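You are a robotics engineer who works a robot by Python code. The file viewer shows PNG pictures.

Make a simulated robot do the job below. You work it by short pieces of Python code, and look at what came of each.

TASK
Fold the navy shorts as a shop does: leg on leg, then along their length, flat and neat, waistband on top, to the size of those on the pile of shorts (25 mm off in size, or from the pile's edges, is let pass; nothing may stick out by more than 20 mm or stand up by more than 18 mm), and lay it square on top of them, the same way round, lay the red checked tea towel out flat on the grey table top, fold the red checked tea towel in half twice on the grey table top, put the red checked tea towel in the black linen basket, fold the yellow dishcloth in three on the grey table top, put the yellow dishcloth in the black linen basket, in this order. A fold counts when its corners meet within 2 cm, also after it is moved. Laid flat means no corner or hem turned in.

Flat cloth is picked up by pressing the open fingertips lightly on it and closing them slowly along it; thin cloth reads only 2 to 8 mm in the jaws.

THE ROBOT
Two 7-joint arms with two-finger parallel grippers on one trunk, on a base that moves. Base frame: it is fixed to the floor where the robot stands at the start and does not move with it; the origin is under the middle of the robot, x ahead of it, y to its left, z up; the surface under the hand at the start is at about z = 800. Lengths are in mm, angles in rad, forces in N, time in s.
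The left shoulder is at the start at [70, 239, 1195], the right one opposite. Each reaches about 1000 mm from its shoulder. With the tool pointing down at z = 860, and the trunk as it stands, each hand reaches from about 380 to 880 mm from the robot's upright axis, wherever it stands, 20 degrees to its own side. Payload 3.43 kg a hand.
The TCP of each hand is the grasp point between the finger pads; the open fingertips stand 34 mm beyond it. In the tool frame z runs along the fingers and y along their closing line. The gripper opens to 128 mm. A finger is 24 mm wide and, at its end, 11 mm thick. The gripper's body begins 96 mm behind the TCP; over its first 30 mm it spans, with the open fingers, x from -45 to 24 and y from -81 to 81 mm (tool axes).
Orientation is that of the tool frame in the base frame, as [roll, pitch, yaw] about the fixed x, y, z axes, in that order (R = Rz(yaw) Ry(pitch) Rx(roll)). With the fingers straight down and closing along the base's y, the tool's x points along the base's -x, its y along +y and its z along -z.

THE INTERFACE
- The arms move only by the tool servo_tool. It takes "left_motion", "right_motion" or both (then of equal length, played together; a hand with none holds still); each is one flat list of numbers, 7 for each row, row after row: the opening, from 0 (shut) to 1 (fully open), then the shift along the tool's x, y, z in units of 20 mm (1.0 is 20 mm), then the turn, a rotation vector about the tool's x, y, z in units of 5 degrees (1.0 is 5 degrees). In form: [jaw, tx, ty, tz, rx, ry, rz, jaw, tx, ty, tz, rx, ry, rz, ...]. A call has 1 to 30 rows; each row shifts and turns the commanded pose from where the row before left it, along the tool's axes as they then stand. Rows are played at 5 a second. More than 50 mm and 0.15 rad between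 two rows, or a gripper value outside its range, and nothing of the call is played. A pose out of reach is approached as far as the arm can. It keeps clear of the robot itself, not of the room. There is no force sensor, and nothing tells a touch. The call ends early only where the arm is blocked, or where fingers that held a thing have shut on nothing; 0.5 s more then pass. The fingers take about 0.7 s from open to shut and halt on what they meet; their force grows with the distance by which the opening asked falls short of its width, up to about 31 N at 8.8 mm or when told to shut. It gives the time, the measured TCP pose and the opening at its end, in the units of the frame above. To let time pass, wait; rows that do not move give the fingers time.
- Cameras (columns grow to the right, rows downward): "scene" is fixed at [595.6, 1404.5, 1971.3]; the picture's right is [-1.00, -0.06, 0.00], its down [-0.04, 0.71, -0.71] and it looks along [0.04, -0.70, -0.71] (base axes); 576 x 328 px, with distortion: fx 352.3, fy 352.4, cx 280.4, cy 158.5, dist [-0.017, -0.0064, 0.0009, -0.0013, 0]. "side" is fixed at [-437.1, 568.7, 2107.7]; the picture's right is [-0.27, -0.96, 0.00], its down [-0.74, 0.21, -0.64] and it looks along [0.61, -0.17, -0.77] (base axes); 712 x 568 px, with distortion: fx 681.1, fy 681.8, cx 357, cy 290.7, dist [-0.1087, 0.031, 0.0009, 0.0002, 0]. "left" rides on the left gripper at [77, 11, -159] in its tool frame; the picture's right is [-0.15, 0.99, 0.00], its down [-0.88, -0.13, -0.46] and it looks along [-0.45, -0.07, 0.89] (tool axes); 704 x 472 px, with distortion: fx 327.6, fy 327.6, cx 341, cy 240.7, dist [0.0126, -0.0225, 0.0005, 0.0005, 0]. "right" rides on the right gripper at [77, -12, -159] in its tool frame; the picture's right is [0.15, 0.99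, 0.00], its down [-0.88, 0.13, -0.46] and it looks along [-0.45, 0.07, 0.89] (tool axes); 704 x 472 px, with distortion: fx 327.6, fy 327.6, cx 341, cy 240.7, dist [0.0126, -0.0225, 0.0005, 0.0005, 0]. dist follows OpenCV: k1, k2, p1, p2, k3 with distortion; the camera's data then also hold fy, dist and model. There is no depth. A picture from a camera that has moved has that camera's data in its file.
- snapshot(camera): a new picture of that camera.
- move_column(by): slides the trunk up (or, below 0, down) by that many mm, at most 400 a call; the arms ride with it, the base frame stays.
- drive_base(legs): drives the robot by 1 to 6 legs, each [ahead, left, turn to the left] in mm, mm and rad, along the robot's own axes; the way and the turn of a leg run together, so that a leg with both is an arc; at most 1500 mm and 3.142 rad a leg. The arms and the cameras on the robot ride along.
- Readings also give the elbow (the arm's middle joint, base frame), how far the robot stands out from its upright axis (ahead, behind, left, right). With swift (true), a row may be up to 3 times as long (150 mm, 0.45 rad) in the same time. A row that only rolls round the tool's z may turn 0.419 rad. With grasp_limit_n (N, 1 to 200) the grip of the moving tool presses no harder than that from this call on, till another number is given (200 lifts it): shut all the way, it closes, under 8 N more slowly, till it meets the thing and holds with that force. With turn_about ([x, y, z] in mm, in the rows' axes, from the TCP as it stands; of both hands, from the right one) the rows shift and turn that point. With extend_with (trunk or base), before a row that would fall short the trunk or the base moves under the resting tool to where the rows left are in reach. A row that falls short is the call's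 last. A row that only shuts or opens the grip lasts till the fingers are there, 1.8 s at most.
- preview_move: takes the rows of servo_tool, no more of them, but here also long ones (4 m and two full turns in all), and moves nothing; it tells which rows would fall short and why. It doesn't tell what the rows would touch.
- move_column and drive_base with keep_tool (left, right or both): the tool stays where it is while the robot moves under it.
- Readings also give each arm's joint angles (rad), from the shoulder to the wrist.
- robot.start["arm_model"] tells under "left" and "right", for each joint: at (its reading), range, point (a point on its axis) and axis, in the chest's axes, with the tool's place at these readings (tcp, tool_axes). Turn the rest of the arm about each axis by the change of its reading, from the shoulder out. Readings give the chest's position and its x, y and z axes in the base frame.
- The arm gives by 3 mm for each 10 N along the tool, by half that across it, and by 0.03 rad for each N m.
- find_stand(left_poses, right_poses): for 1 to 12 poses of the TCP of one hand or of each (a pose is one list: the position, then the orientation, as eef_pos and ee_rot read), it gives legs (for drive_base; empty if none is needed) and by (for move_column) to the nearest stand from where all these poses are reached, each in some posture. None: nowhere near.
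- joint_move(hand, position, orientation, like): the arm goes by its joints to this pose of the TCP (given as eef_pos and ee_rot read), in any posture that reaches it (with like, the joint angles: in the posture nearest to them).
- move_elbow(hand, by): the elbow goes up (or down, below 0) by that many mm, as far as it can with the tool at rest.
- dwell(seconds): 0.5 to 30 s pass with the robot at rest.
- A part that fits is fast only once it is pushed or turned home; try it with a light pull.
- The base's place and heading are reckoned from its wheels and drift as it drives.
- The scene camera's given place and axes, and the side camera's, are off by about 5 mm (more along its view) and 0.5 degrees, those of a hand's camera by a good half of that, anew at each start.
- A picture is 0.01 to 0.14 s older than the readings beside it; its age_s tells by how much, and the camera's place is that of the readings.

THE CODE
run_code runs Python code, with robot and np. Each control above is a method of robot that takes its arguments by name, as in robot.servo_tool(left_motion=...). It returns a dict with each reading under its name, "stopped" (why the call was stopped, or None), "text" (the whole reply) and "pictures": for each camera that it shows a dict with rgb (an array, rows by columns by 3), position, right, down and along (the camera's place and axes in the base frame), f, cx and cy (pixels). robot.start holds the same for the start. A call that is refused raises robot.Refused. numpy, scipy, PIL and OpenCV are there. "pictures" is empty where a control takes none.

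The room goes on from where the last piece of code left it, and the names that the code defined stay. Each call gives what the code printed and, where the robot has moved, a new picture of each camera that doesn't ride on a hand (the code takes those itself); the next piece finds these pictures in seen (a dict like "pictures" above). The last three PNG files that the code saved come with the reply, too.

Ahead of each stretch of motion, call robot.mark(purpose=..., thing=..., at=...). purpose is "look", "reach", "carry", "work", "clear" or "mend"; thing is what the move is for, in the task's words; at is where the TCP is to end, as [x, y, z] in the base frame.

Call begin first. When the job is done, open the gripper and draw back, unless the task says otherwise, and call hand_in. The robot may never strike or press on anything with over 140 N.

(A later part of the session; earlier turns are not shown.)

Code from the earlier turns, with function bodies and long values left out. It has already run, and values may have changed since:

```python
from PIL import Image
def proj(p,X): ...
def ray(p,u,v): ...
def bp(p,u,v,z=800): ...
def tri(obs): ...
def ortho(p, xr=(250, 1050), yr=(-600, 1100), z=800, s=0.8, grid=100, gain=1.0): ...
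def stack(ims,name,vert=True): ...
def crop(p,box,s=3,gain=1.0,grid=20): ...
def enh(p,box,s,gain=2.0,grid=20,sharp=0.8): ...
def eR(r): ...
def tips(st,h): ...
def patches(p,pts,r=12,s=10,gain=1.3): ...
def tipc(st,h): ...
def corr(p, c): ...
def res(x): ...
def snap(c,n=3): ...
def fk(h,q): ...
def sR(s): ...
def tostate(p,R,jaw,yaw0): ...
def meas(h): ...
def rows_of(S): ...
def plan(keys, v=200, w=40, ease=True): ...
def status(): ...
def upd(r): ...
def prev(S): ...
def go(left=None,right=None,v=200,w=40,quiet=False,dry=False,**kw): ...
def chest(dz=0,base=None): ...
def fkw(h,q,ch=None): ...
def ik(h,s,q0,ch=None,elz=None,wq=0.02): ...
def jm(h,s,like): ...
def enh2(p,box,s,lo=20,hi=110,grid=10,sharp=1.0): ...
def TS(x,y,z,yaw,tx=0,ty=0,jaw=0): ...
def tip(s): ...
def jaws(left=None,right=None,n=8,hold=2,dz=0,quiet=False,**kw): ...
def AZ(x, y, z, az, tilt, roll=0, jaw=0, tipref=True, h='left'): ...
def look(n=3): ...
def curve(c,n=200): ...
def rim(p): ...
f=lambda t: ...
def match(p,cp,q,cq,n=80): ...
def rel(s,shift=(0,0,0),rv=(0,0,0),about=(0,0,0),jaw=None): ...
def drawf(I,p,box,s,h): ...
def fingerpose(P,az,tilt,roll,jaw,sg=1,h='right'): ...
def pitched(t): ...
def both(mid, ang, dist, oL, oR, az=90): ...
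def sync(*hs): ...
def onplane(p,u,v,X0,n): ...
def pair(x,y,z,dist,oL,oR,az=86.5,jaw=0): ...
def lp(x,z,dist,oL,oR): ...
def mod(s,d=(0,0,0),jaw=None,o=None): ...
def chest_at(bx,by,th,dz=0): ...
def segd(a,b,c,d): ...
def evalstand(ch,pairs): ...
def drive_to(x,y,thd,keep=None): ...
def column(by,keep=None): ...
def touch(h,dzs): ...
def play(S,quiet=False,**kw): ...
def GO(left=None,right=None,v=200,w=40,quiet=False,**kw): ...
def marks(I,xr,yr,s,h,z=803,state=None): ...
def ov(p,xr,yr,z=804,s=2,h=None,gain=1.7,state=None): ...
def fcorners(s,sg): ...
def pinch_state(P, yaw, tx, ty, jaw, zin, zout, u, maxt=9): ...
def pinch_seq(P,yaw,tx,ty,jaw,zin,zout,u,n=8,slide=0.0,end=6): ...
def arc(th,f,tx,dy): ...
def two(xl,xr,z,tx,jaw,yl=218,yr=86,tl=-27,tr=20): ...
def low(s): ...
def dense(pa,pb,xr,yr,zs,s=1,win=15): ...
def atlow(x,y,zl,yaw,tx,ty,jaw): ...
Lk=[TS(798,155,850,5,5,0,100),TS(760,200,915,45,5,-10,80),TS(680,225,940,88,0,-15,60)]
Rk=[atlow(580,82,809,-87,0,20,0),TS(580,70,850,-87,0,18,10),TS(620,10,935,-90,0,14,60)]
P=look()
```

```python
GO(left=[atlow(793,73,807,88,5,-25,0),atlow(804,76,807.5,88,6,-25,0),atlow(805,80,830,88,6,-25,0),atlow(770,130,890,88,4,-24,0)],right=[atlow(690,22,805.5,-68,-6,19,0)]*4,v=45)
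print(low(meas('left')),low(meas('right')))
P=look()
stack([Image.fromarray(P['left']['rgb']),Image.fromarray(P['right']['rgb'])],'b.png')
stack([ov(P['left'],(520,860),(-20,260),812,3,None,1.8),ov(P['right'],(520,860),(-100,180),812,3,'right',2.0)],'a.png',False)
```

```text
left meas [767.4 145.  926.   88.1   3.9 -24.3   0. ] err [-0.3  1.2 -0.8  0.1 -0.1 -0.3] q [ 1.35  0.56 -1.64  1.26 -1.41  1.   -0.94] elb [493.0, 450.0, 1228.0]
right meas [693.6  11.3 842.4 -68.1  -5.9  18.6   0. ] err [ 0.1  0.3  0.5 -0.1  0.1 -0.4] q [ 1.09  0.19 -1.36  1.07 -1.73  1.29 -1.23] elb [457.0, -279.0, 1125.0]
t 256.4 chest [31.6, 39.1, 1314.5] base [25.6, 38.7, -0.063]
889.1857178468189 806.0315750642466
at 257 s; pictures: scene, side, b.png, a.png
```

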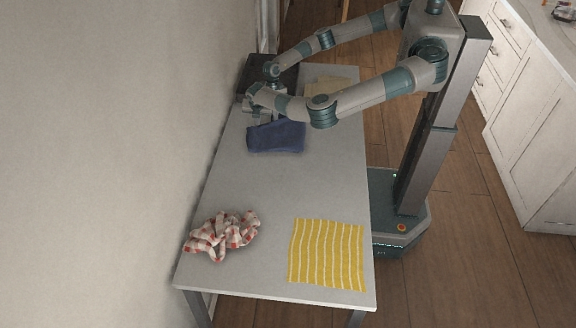

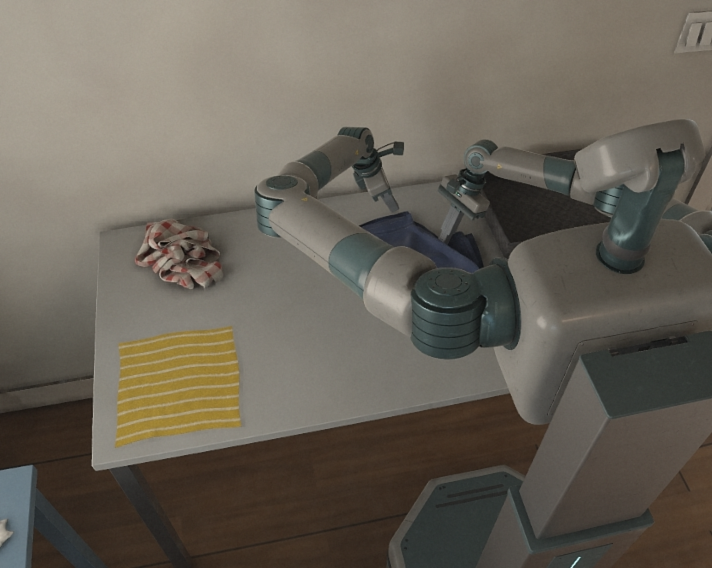

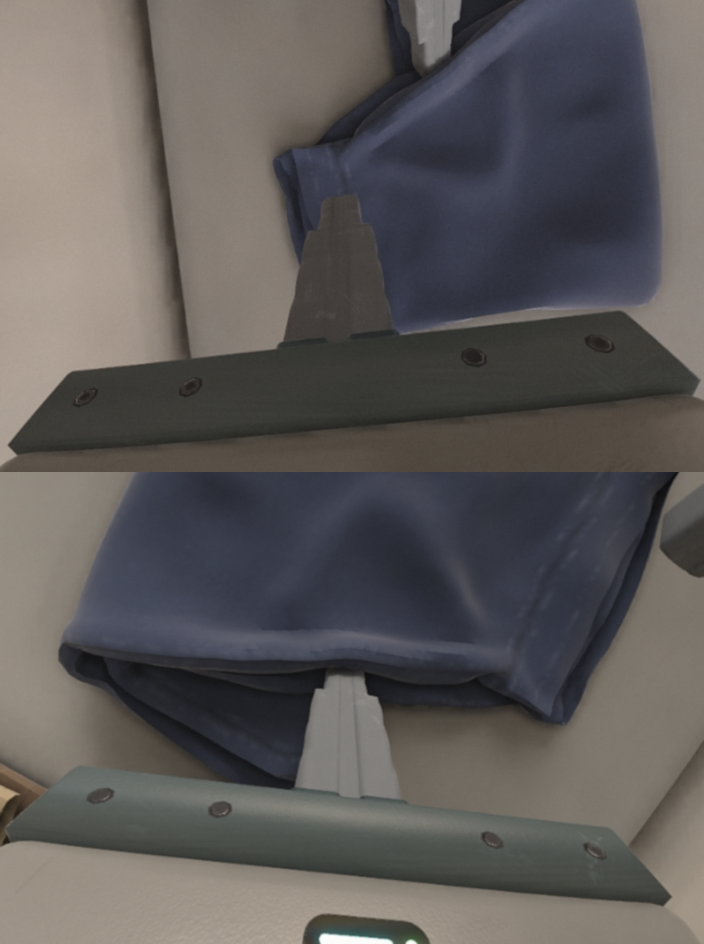

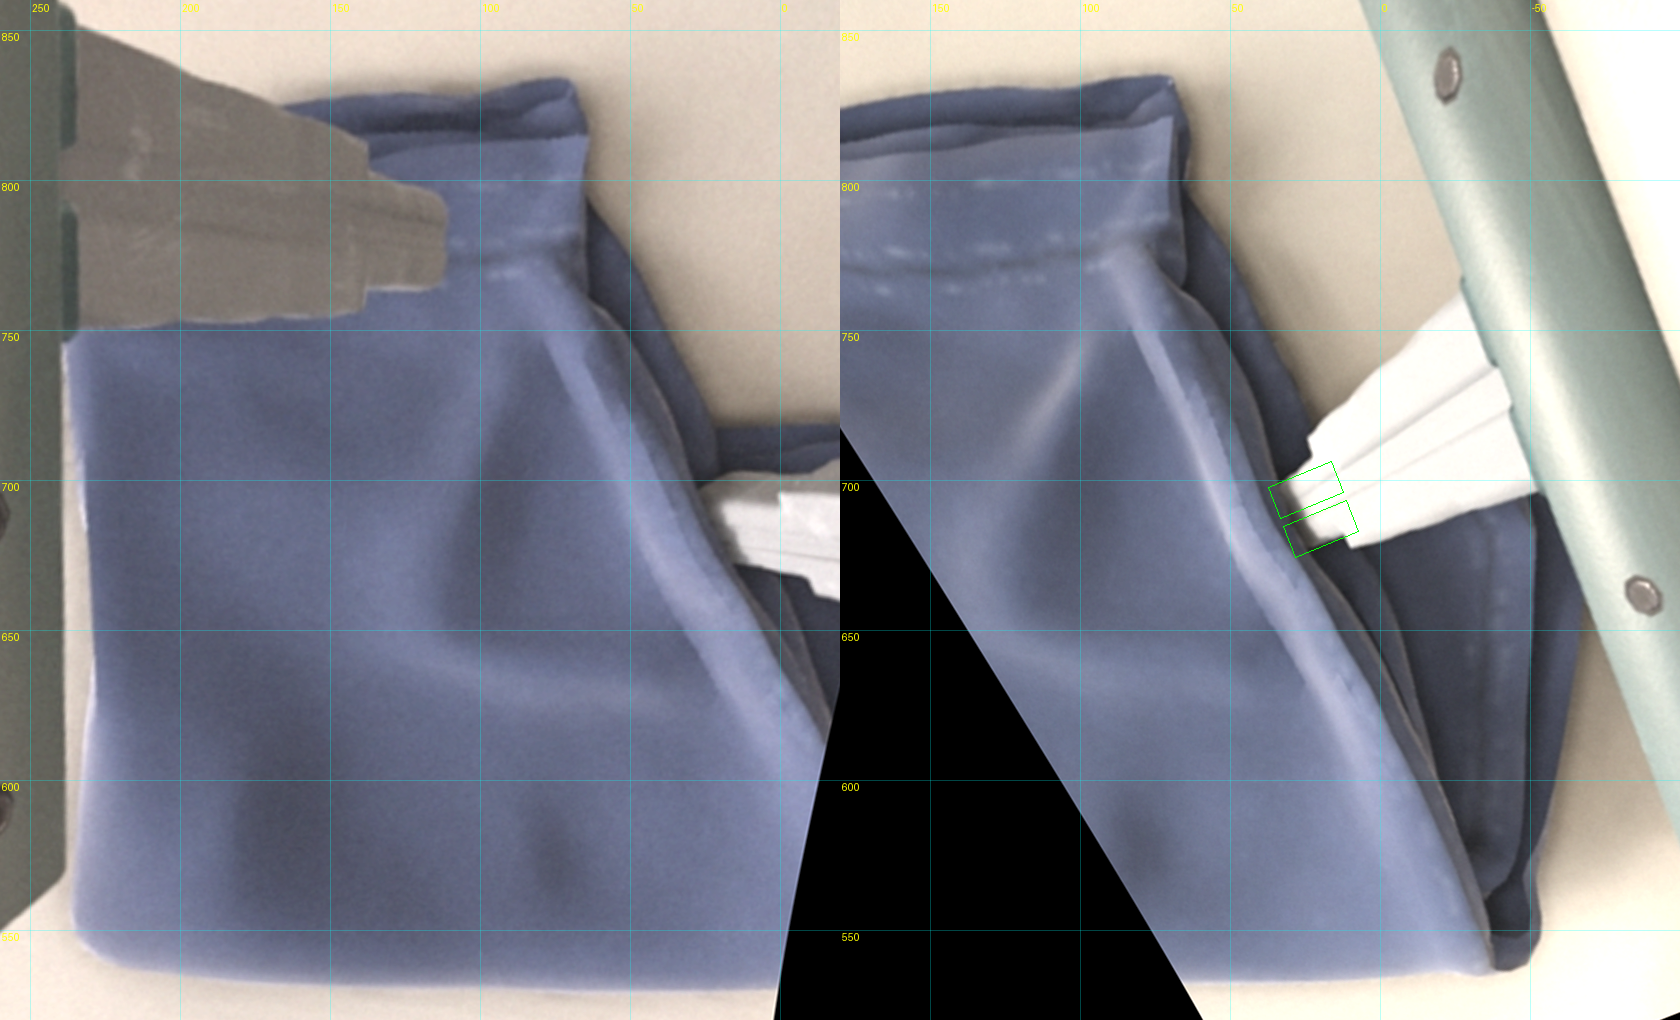

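```python
robot.mark(purpose="mend",thing="navy shorts",at=[790,130,840])
u=np.array([-np.cos(np.radians(5)),-np.sin(np.radians(5))])
PL=pinch_seq((777,128),95,0,0,62,803.5,799.3,u,n=7)
print(np.round(PL,1))
GO(left=[mod(PL[0],(-8,0,60)),mod(PL[0],(0,0,32))],right=[TS(680,0,850,-75,-3,20,10),TS(610,-95,925,-90,0,22,50)],v=130,w=50)
P=look()
stack([Image.fromarray(P['left']['rgb']),Image.fromarray(P['right']['rgb'])],'b.png')
stack([ov(P['left'],(700,880),(20,240),808,4,'left',1.8,state=PL[0]),ov(P['right'],(520,860),(-110,130),808,3,None,2.0)],'a.png',False)
```

```text
[[811.2 131.  835.7  95.   -3.2  -0.3  62. ]
 [807.4 130.7 835.7  95.   -3.5  -0.3  54. ]
 [803.7 130.3 835.7  95.   -4.   -0.3  46. ]
 [800.1 130.  835.7  95.   -4.6  -0.4  38. ]
 [796.6 129.7 835.8  95.   -5.5  -0.5  30. ]
 [793.3 129.4 835.8  95.   -6.7  -0.6  22. ]
 [790.4 129.2 835.8  95.   -8.6  -0.7  14. ]
 [786.7 128.9 835.8  95.   -9.   -0.8   6. ]
 [786.7 128.9 835.8  95.   -9.   -0.8   0. ]
 [786.7 128.9 835.8  95.   -9.   -0.8   0. ]]
left meas [811.2 132.4 867.4  95.1  -3.   -0.4  61.2] err [-0.   1.4 -0.3  0.1  0.1 -0.2] q [ 1.35  0.14 -1.78  0.61 -1.46  1.28 -0.95] elb [528.0, 273.0, 1212.0]
right meas [ 609.7 -107.   956.9  -89.6    0.2   21.8   50.4] err [-0.3  0.7  0.4  0.4  0.2 -0.2] q [ 1.11  0.64 -1.26  1.76 -1.72  1.34 -0.61] elb [391.0, -457.0, 1161.0]
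t 260.7 chest [31.5, 37.6, 1314.5] base [25.6, 38.7, -0.063]
at 261 s; pictures: scene, side, b.png, a.png
```

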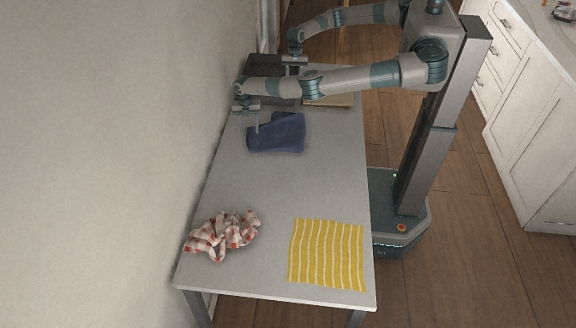

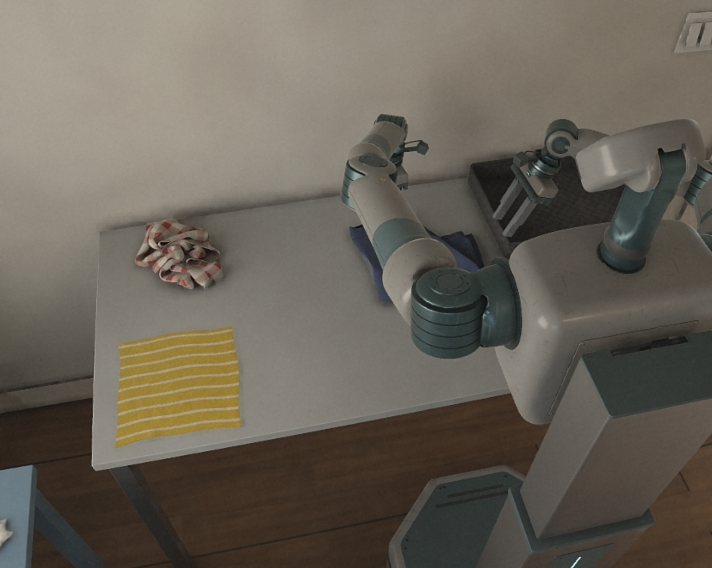

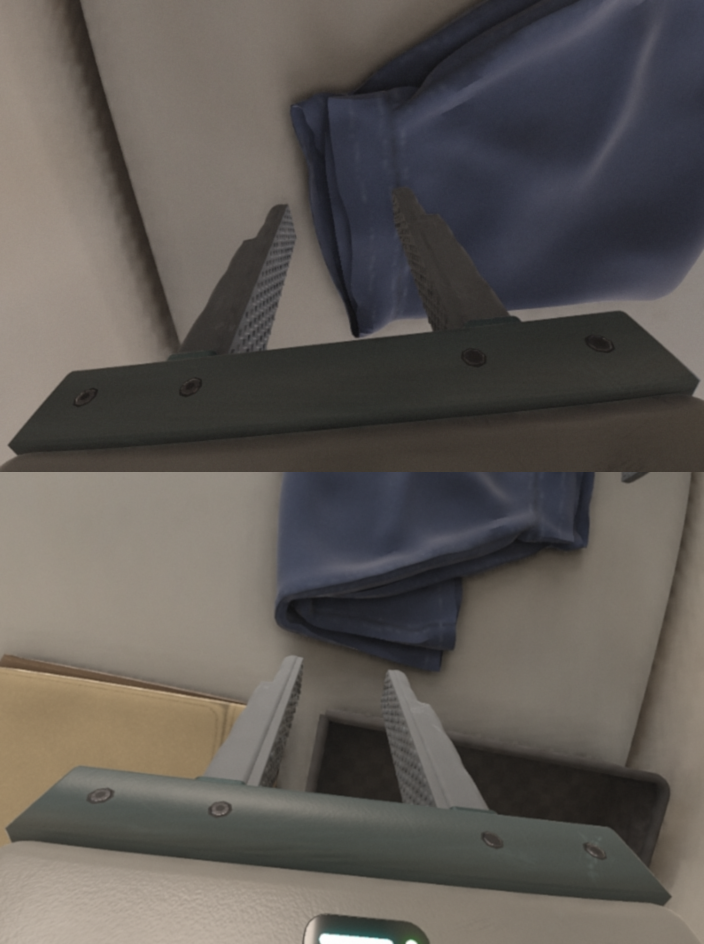

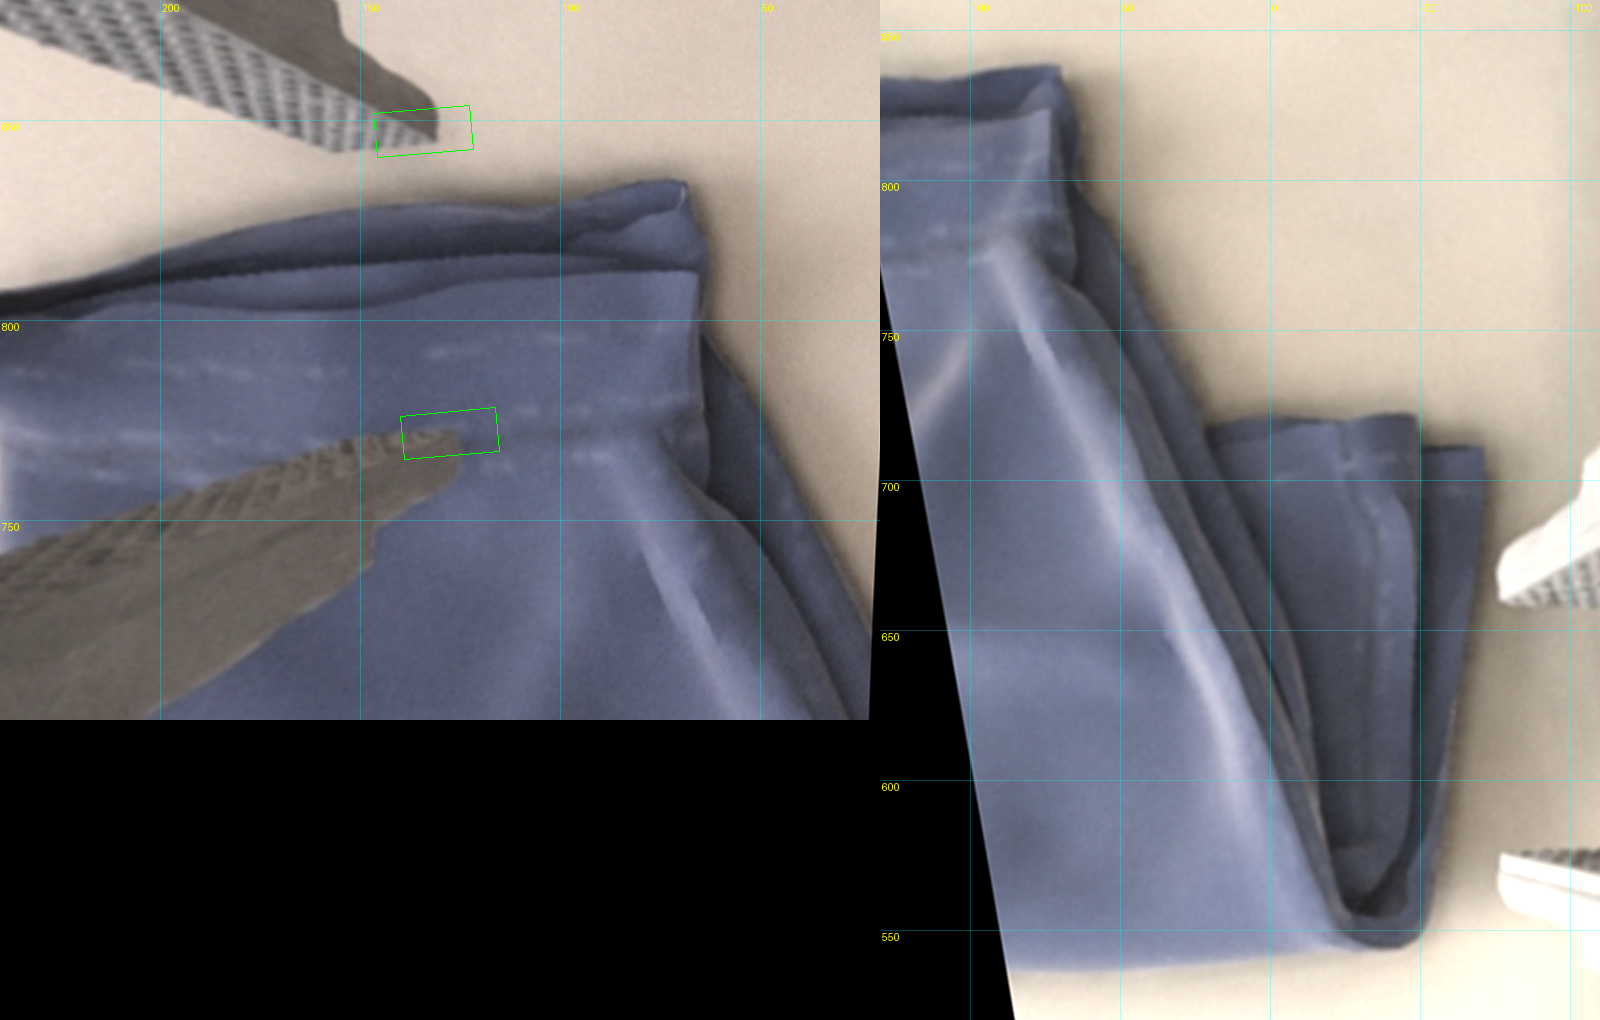

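```python
PL=pinch_seq((772,128),95,0,0,62,803.5,799.3,u,n=7)
go(left=[PL[0]]+PL[1:],v=60,dry=True)
GO(left=[PL[0]],v=60)
play({'left':np.array(PL)})
P=look()
stack([Image.fromarray(P['left']['rgb']),Image.fromarray(P['right']['rgb'])],'b.png')
stack([enh2(P['left'],(250,60,450,340),4,10,120,20,0.6)],'a.png')
print(tip(meas('left')))
```

```text
preview 7 rows: every row is in reach
left meas [806.7 132.2 838.3  95.1  -3.2  -0.5  61.2] err [ 0.5  1.2  2.6  0.1  0.  -0.2] q [ 1.3   0.11 -1.78  0.53 -1.47  1.25 -0.99] elb [523.0, 260.0, 1193.0]
right meas [ 609.8 -106.9  957.   -89.6    0.2   21.8   50.4] err [-0.2  0.8  0.5  0.4  0.2 -0.2] q [ 1.11  0.64 -1.26  1.76 -1.72  1.34 -0.61] elb [392.0, -456.0, 1161.0]
t 262.0 chest [30.8, 37.3, 1314.6] base [25.6, 38.7, -0.063]
left meas [784.  129.8 842.   95.2  -8.5  -0.6   9.4] err [2.3 0.9 6.2 0.2 0.5 0.2] q [ 1.3   0.11 -1.77  0.53 -1.43  1.34 -0.99] elb [523.0, 260.0, 1193.0]
right meas [ 609.9 -106.8  957.4  -89.6    0.2   21.8   50.4] err [-0.1  0.9  0.9  0.4  0.2 -0.2] q [ 1.11  0.64 -1.26  1.76 -1.72  1.34 -0.61] elb [392.0, -456.0, 1161.0]
t 264.0 chest [30.0, 37.2, 1314.6] base [25.6, 38.7, -0.063]
[778.98 129.44 808.37]
at 264 s; pictures: scene, side, b.png, a.png
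```

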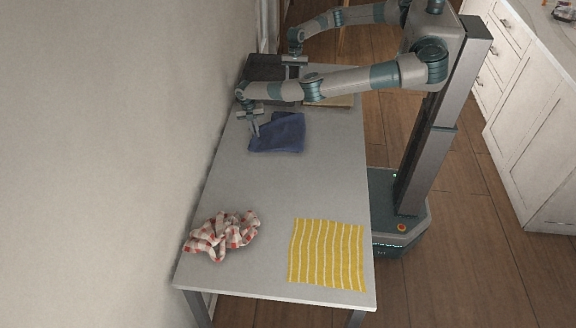

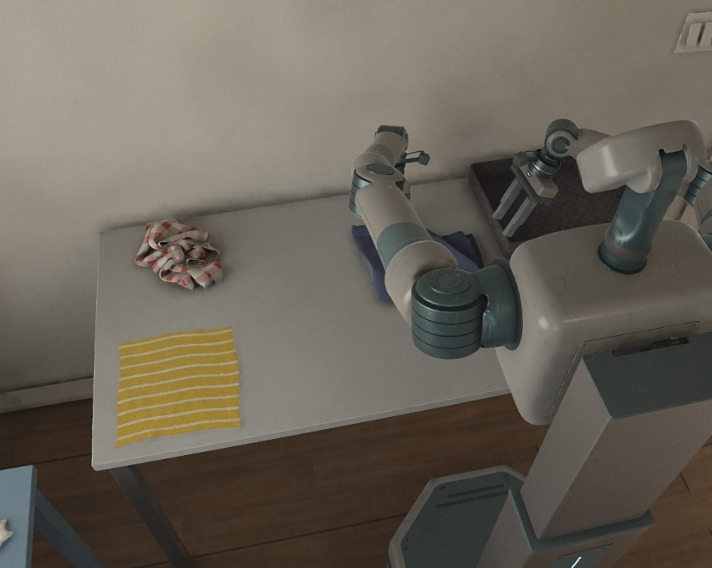

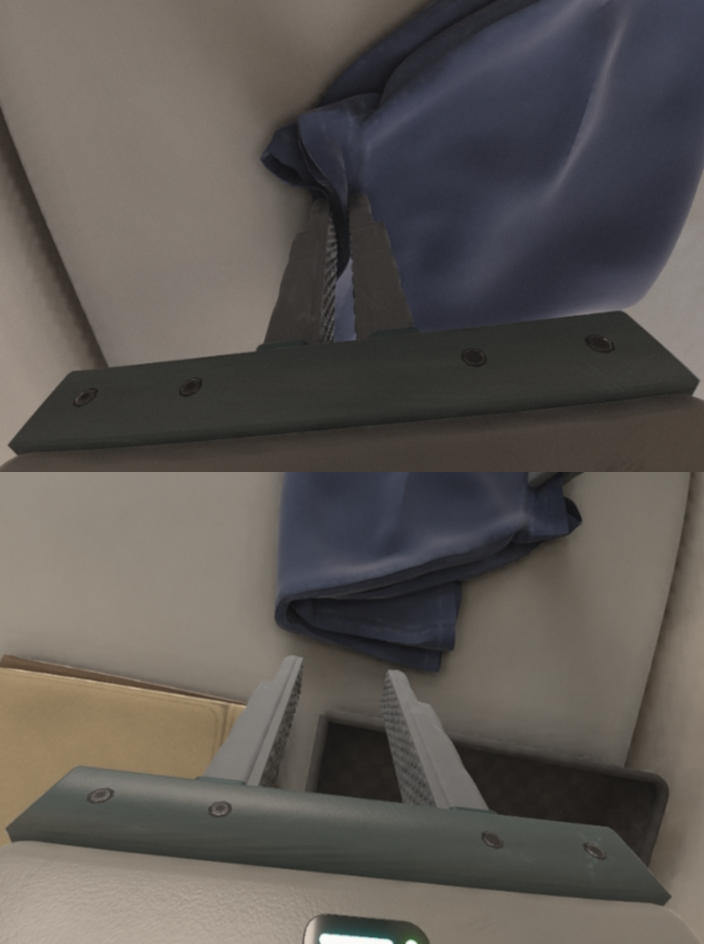

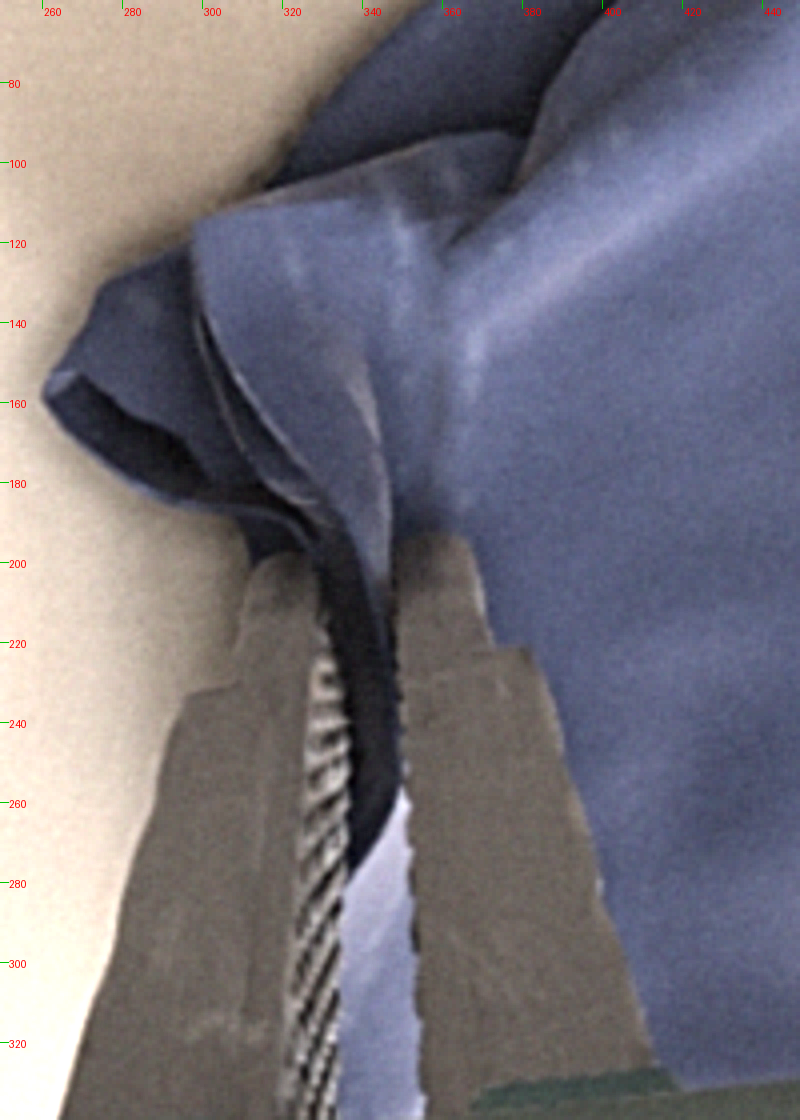

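```python
Lk=[TS(766,128,850,95,-5,0,0),TS(735,127,925,95,0,0,0),TS(680,126,985,94,2,0,0),TS(610,124,1022,94,2,0,0),TS(540,122,1030,93,2,-2,0),TS(485,120,1005,93,2,-4,0),TS(455,118,965,93,2,-6,0)]
GO(left=Lk,v=170)
P=look()
stack([Image.fromarray(P['left']['rgb']),Image.fromarray(P['right']['rgb'])],'b.png')
stack([enh(P['scene'],(230,80,360,170),8,1.6,20),enh(P['side'],(340,190,520,320),5,1.8,20)],'c.png')
stack([ortho(P['left'],(430,780),(-130,290),808,2.2,50,1.8),ortho(P['right'],(430,780),(-130,290),808,2.2,50,1.8)],'a.png',False)
```

```text
left meas [453.3 122.8 998.1  93.3   2.   -5.9   7.6] err [-0.5  1.2 -0.7  0.3  0.   0.1] q [ 1.6   0.62 -1.88  2.36 -1.84  1.26  0.33] elb [492.0, 472.0, 1316.0]
right meas [ 609.9 -106.3  957.2  -90.1    0.3   21.9   50.4] err [-0.1  1.4  0.7 -0.1  0.3 -0.1] q [ 1.1   0.64 -1.26  1.76 -1.72  1.34 -0.6 ] elb [391.0, -456.0, 1162.0]
t 268.2 chest [30.5, 38.1, 1316.2] base [25.6, 38.7, -0.063]
at 268 s; pictures: scene, side, b.png, c.png, a.png
```

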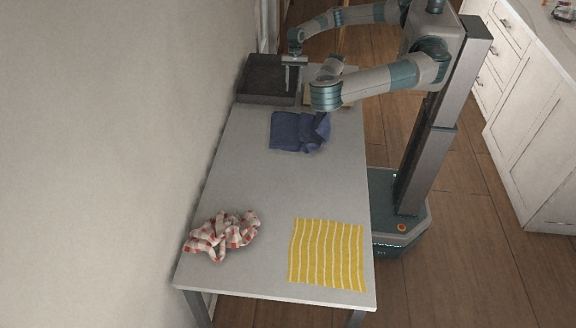

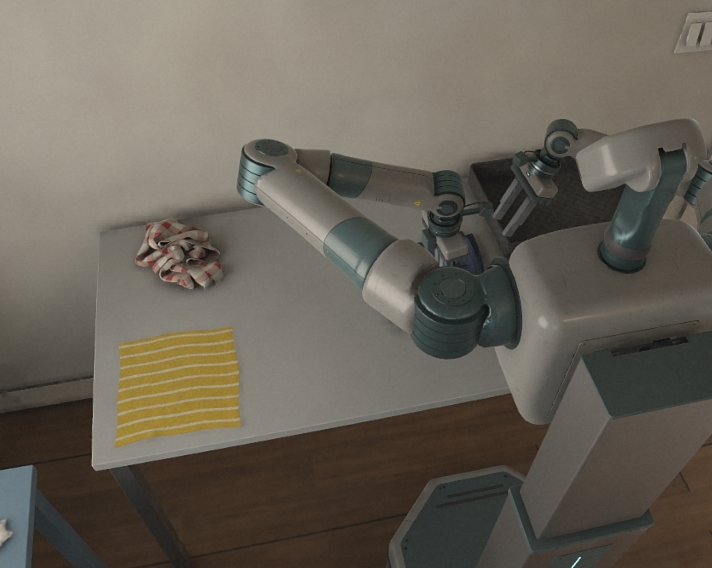

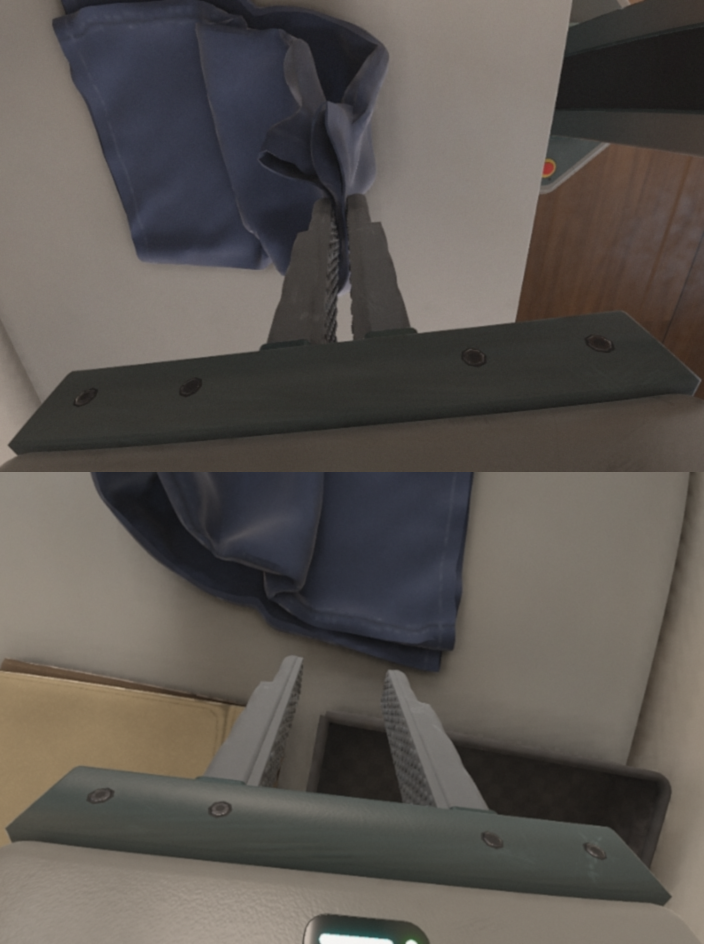

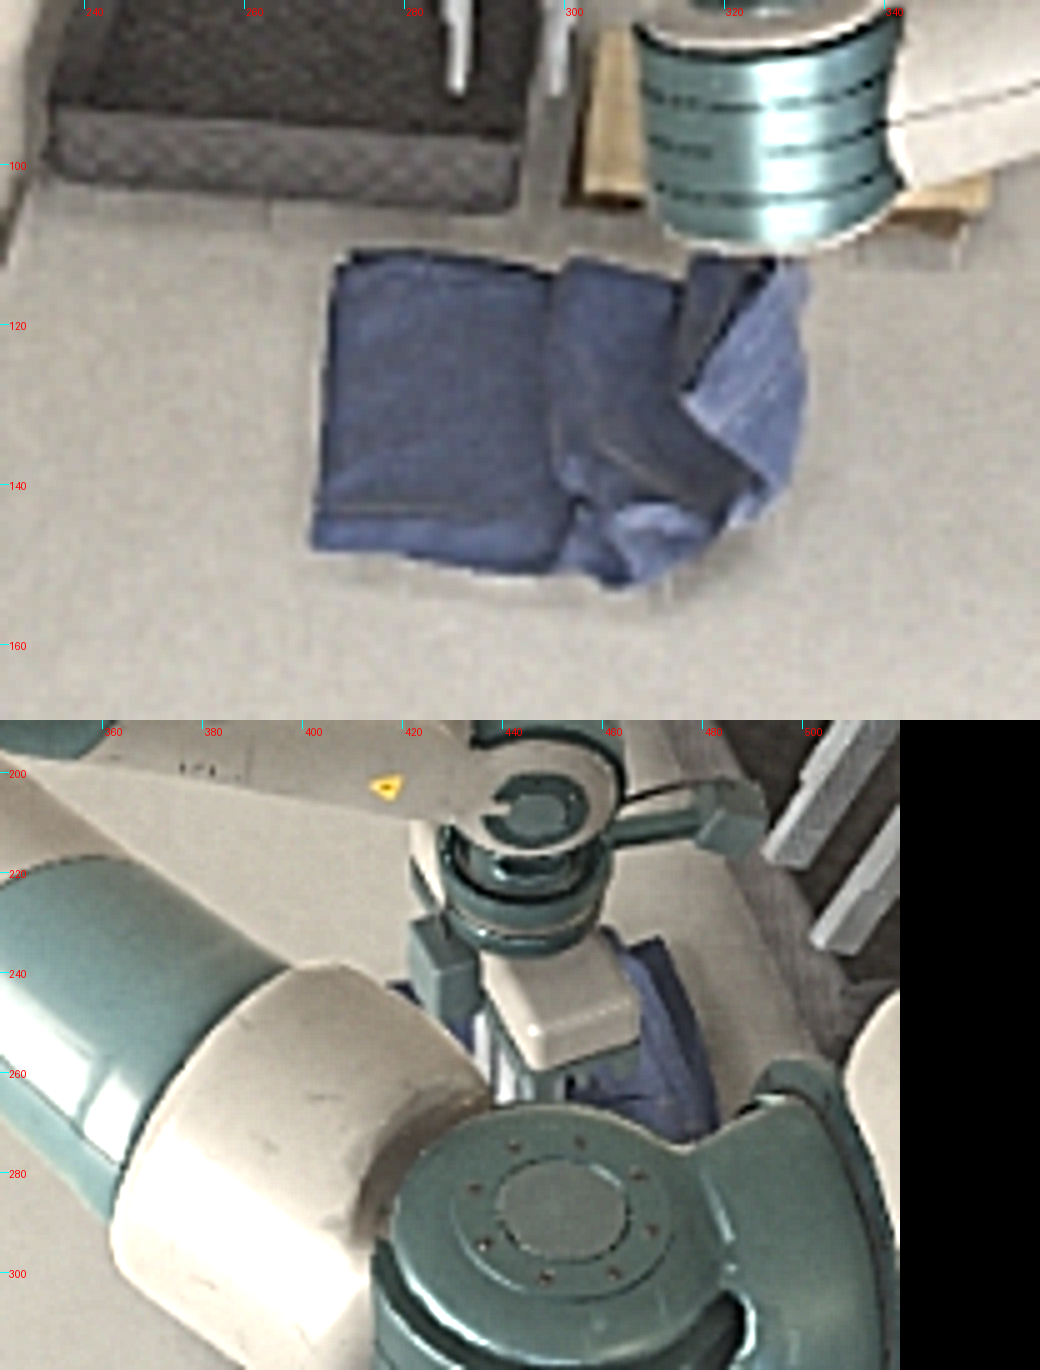

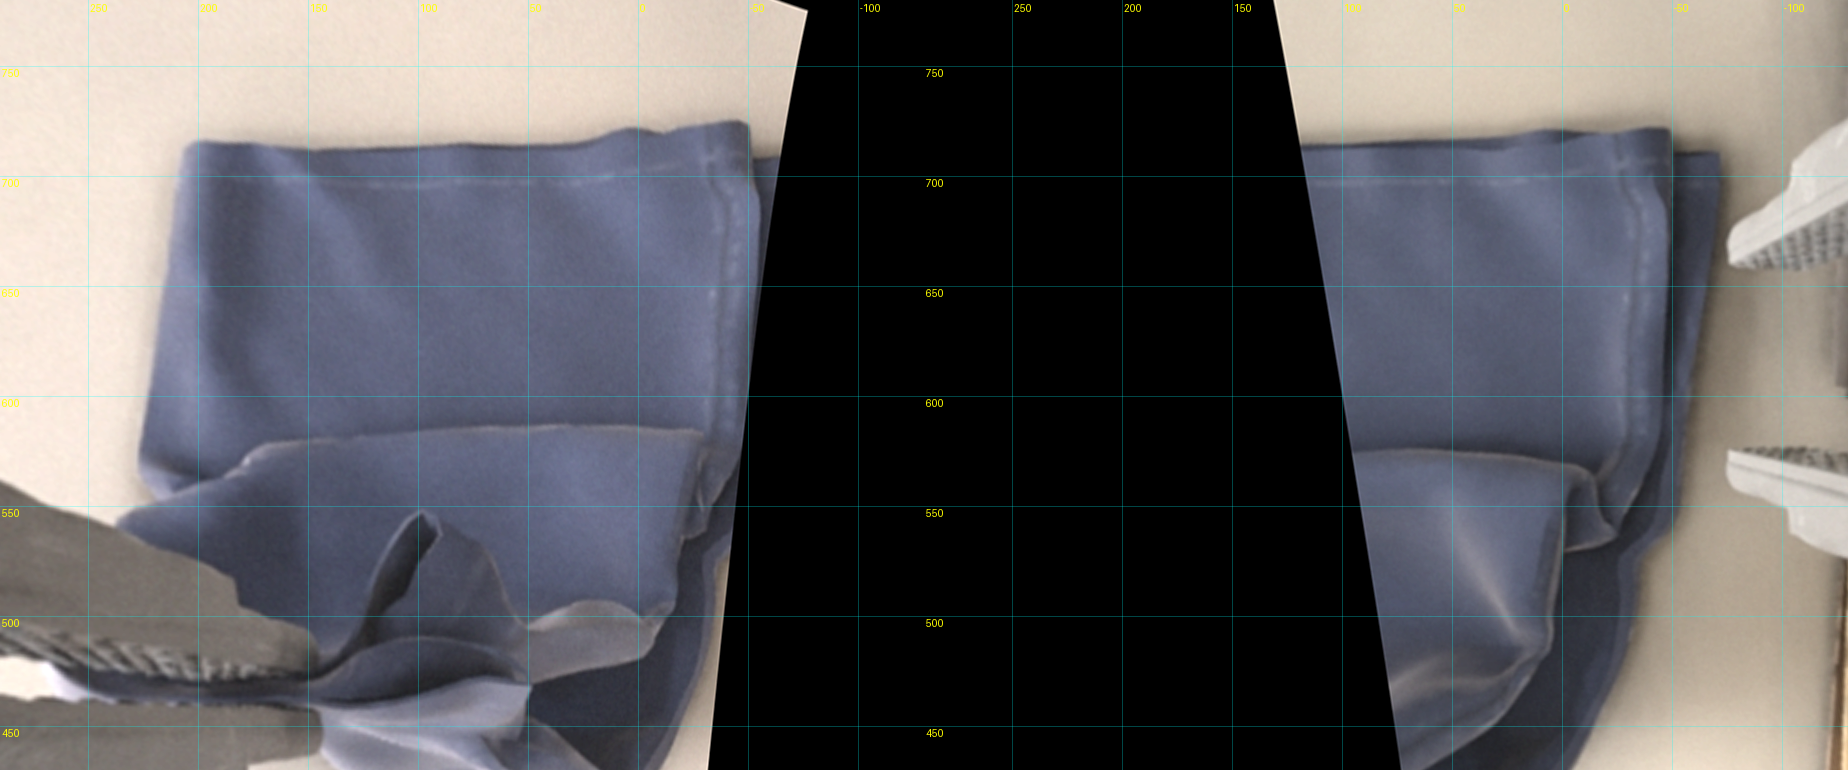

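```python
Lk=[TS(485,118,1002,93,2,-4,0),TS(540,117,1022,92,2,-2,0),TS(600,116,1009,92,0,0,0),TS(655,115,973,91,-3,0,0),TS(700,114,915,91,-6,0,0),TS(728,113,858,90.5,-8,0,0)]
GO(left=Lk,v=150)
P=look()
stack([Image.fromarray(P['left']['rgb']),Image.fromarray(P['right']['rgb'])],'b.png')
stack([enh(P['scene'],(230,80,360,170),8,1.6,20),enh2(P['right'],(240,0,620,220),3,10,120,20,0.6)],'c.png')
stack([ortho(P['left'],(480,830),(-130,290),812,2.2,50,1.8),ortho(P['right'],(480,830),(-130,290),812,2.2,50,1.8)],'a.png',False)
```

```text
left meas [732.4 114.2 890.2  90.5  -7.8  -0.2   7.6] err [-0.3  1.2 -1.5 -0.   0.2 -0.2] q [ 1.41  0.29 -1.84  1.07 -1.45  1.31 -0.73] elb [529.0, 336.0, 1242.0]
right meas [ 609.9 -106.6  957.2  -90.1    0.3   21.9   50.4] err [-0.1  1.1  0.7 -0.1  0.3 -0.1] q [ 1.09  0.64 -1.24  1.76 -1.73  1.35 -0.6 ] elb [390.0, -456.0, 1159.0]
t 271.4 chest [31.5, 37.5, 1316.1] base [25.6, 38.7, -0.063]
at 271 s; pictures: scene, side, b.png, c.png, a.png
```

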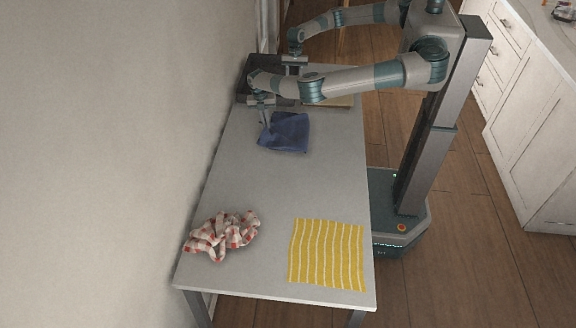

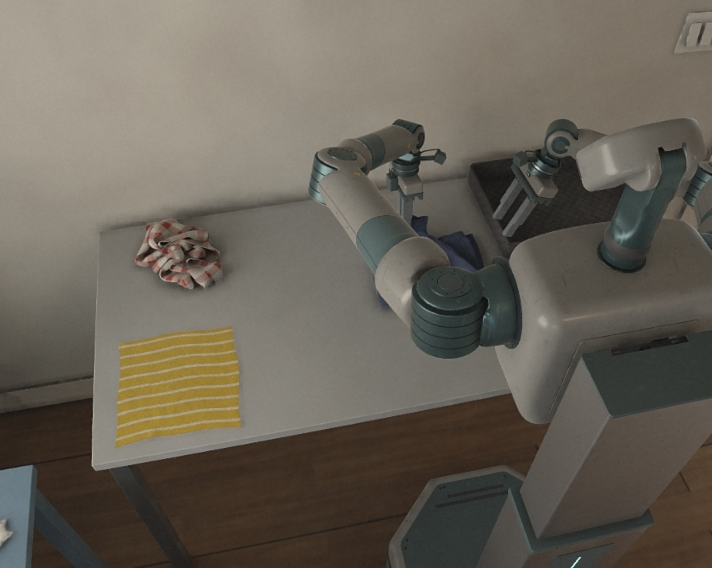

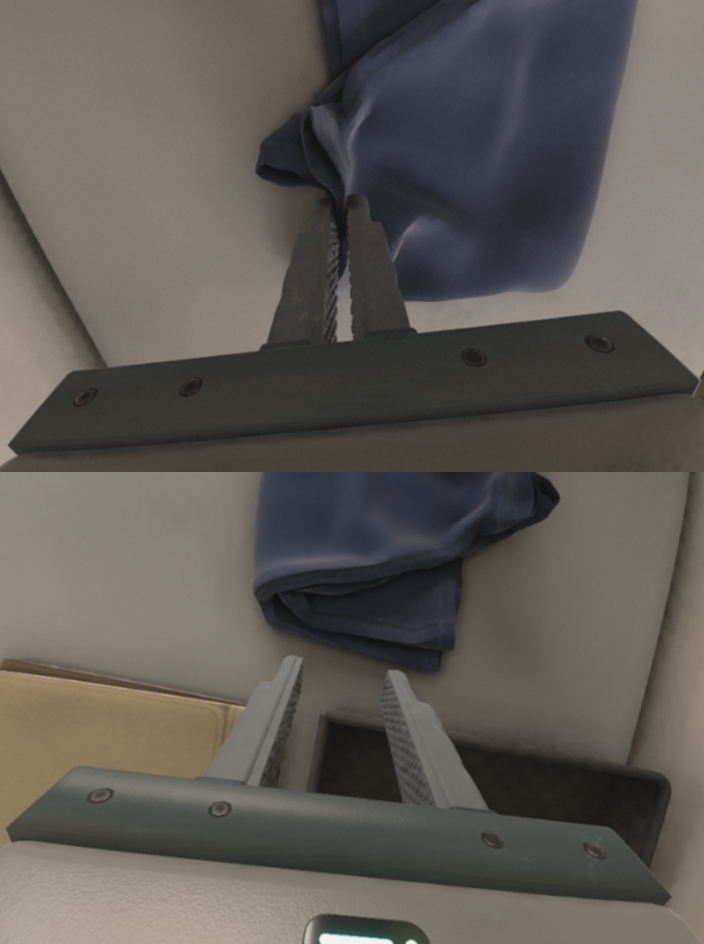

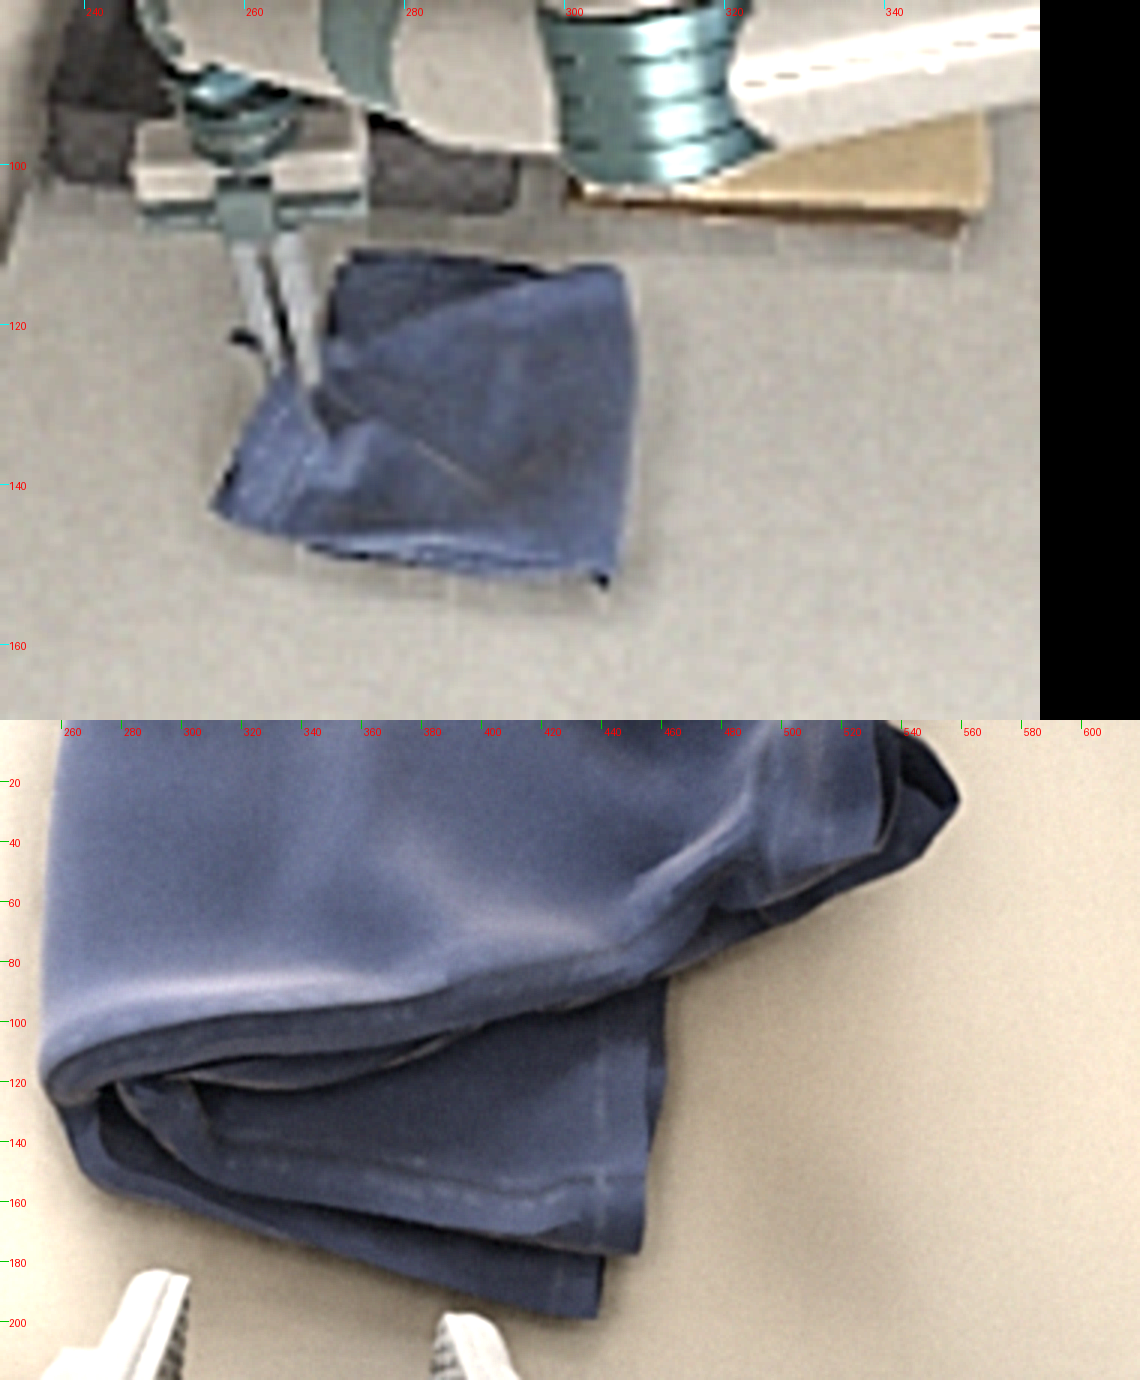

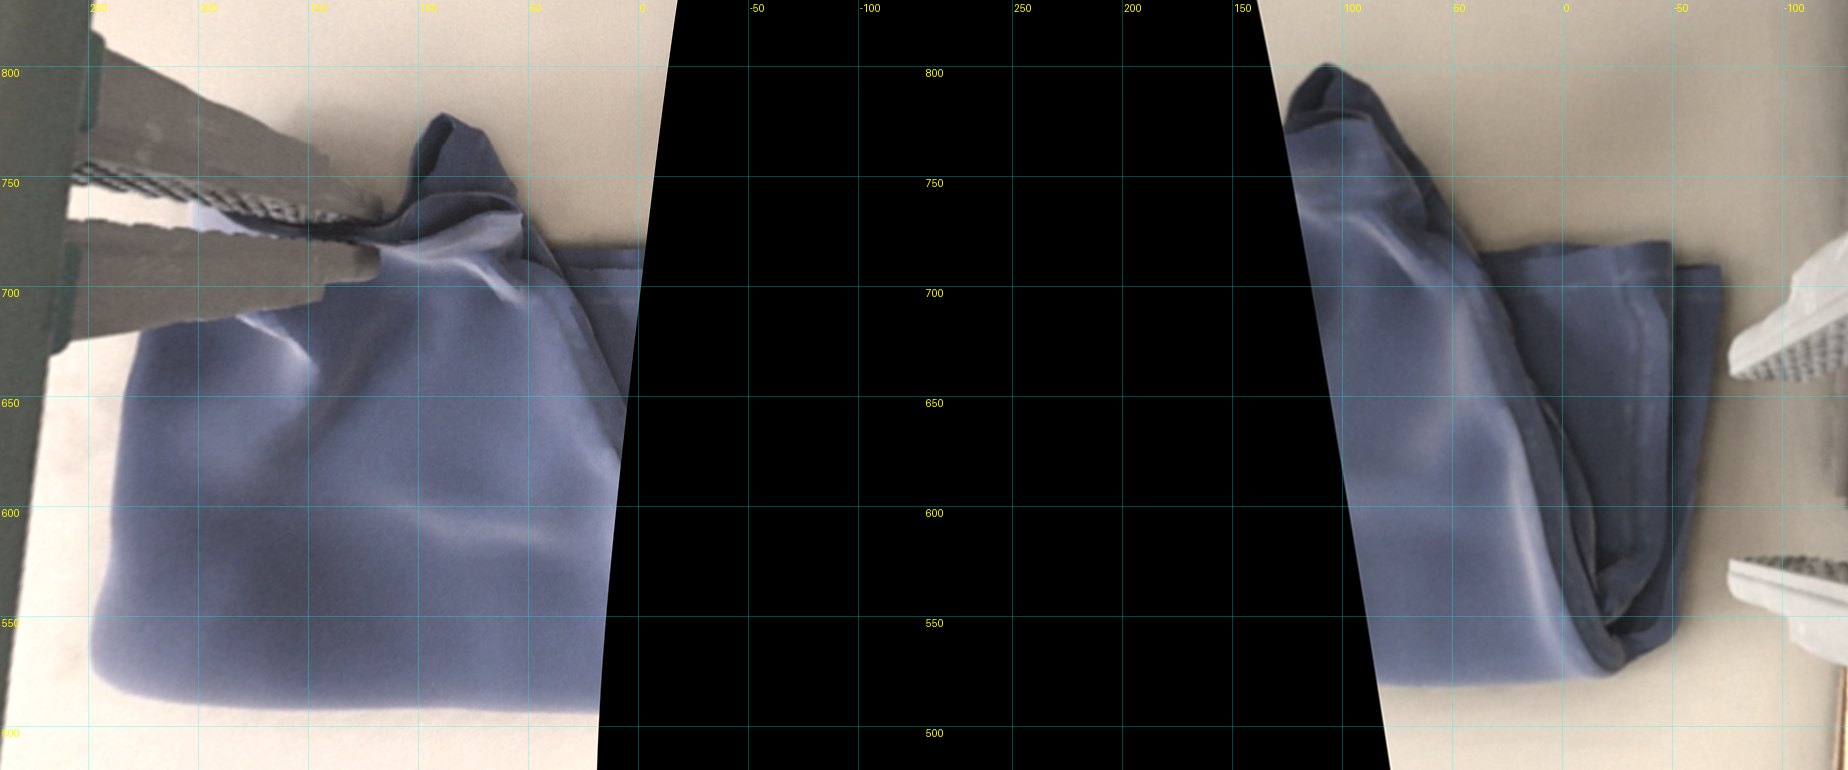

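```python
uu=np.array([-1.,0])
OP=pinch_seq((742.5,114),90.5,0,0,60,805.5,803.5,uu,n=4)[::-1][2:]
print(np.round(OP,1))
a=OP[0].copy();a[6]=0
GO(left=[TS(740,114,826,90.5,-9,0,0),a],v=60)
play({'left':np.array([a]+OP[1:]+[OP[-1]])})
P=look()
stack([Image.fromarray(P['left']['rgb']),Image.fromarray(P['right']['rgb'])],'b.png')
stack([enh(P['scene'],(230,80,360,170),8,1.6,20),enh2(P['right'],(240,0,620,220),3,10,120,20,0.6)],'c.png')
```

```text
[[750.4 114.  838.9  90.5  -5.7   0.    6. ]
 [755.7 114.1 838.8  90.5  -3.4   0.   19.5]
 [761.9 114.2 838.7  90.5  -2.4   0.   33. ]
 [768.4 114.2 838.7  90.5  -1.9   0.   46.5]
 [774.9 114.3 838.6  90.5  -1.5   0.   60. ]]
left meas [750.5 113.9 846.   90.8  -5.7  -0.1   7.9] err [ 0.1 -0.1  7.1  0.3 -0.  -0.1] q [ 1.34  0.22 -1.84  0.9  -1.48  1.25 -0.81] elb [526.0, 310.0, 1211.0]
right meas [ 608.3 -107.   958.1  -90.2    0.4   21.9   50.4] err [-1.7  0.7  1.6 -0.2  0.4 -0.1] q [ 1.09  0.63 -1.24  1.76 -1.73  1.35 -0.61] elb [390.0, -455.0, 1159.0]
t 272.8 chest [28.5, 37.3, 1316.5] base [25.6, 38.7, -0.063]
left meas [775.4 114.5 839.5  90.6  -2.2  -0.1  60.1] err [ 0.5  0.2  0.9  0.1 -0.7 -0.1] q [ 1.33  0.2  -1.84  0.83 -1.51  1.2  -0.84] elb [525.0, 298.0, 1207.0]
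right meas [ 609.6 -106.9  957.3  -90.1    0.3   21.9   50.4] err [-0.4  0.8  0.8 -0.1  0.3 -0.1] q [ 1.09  0.63 -1.24  1.76 -1.73  1.35 -0.61] elb [390.0, -455.0, 1159.0]
t 274.1 chest [30.4, 37.2, 1316.1] base [25.6, 38.7, -0.062]
at 274 s; pictures: scene, side, b.png, c.png
```

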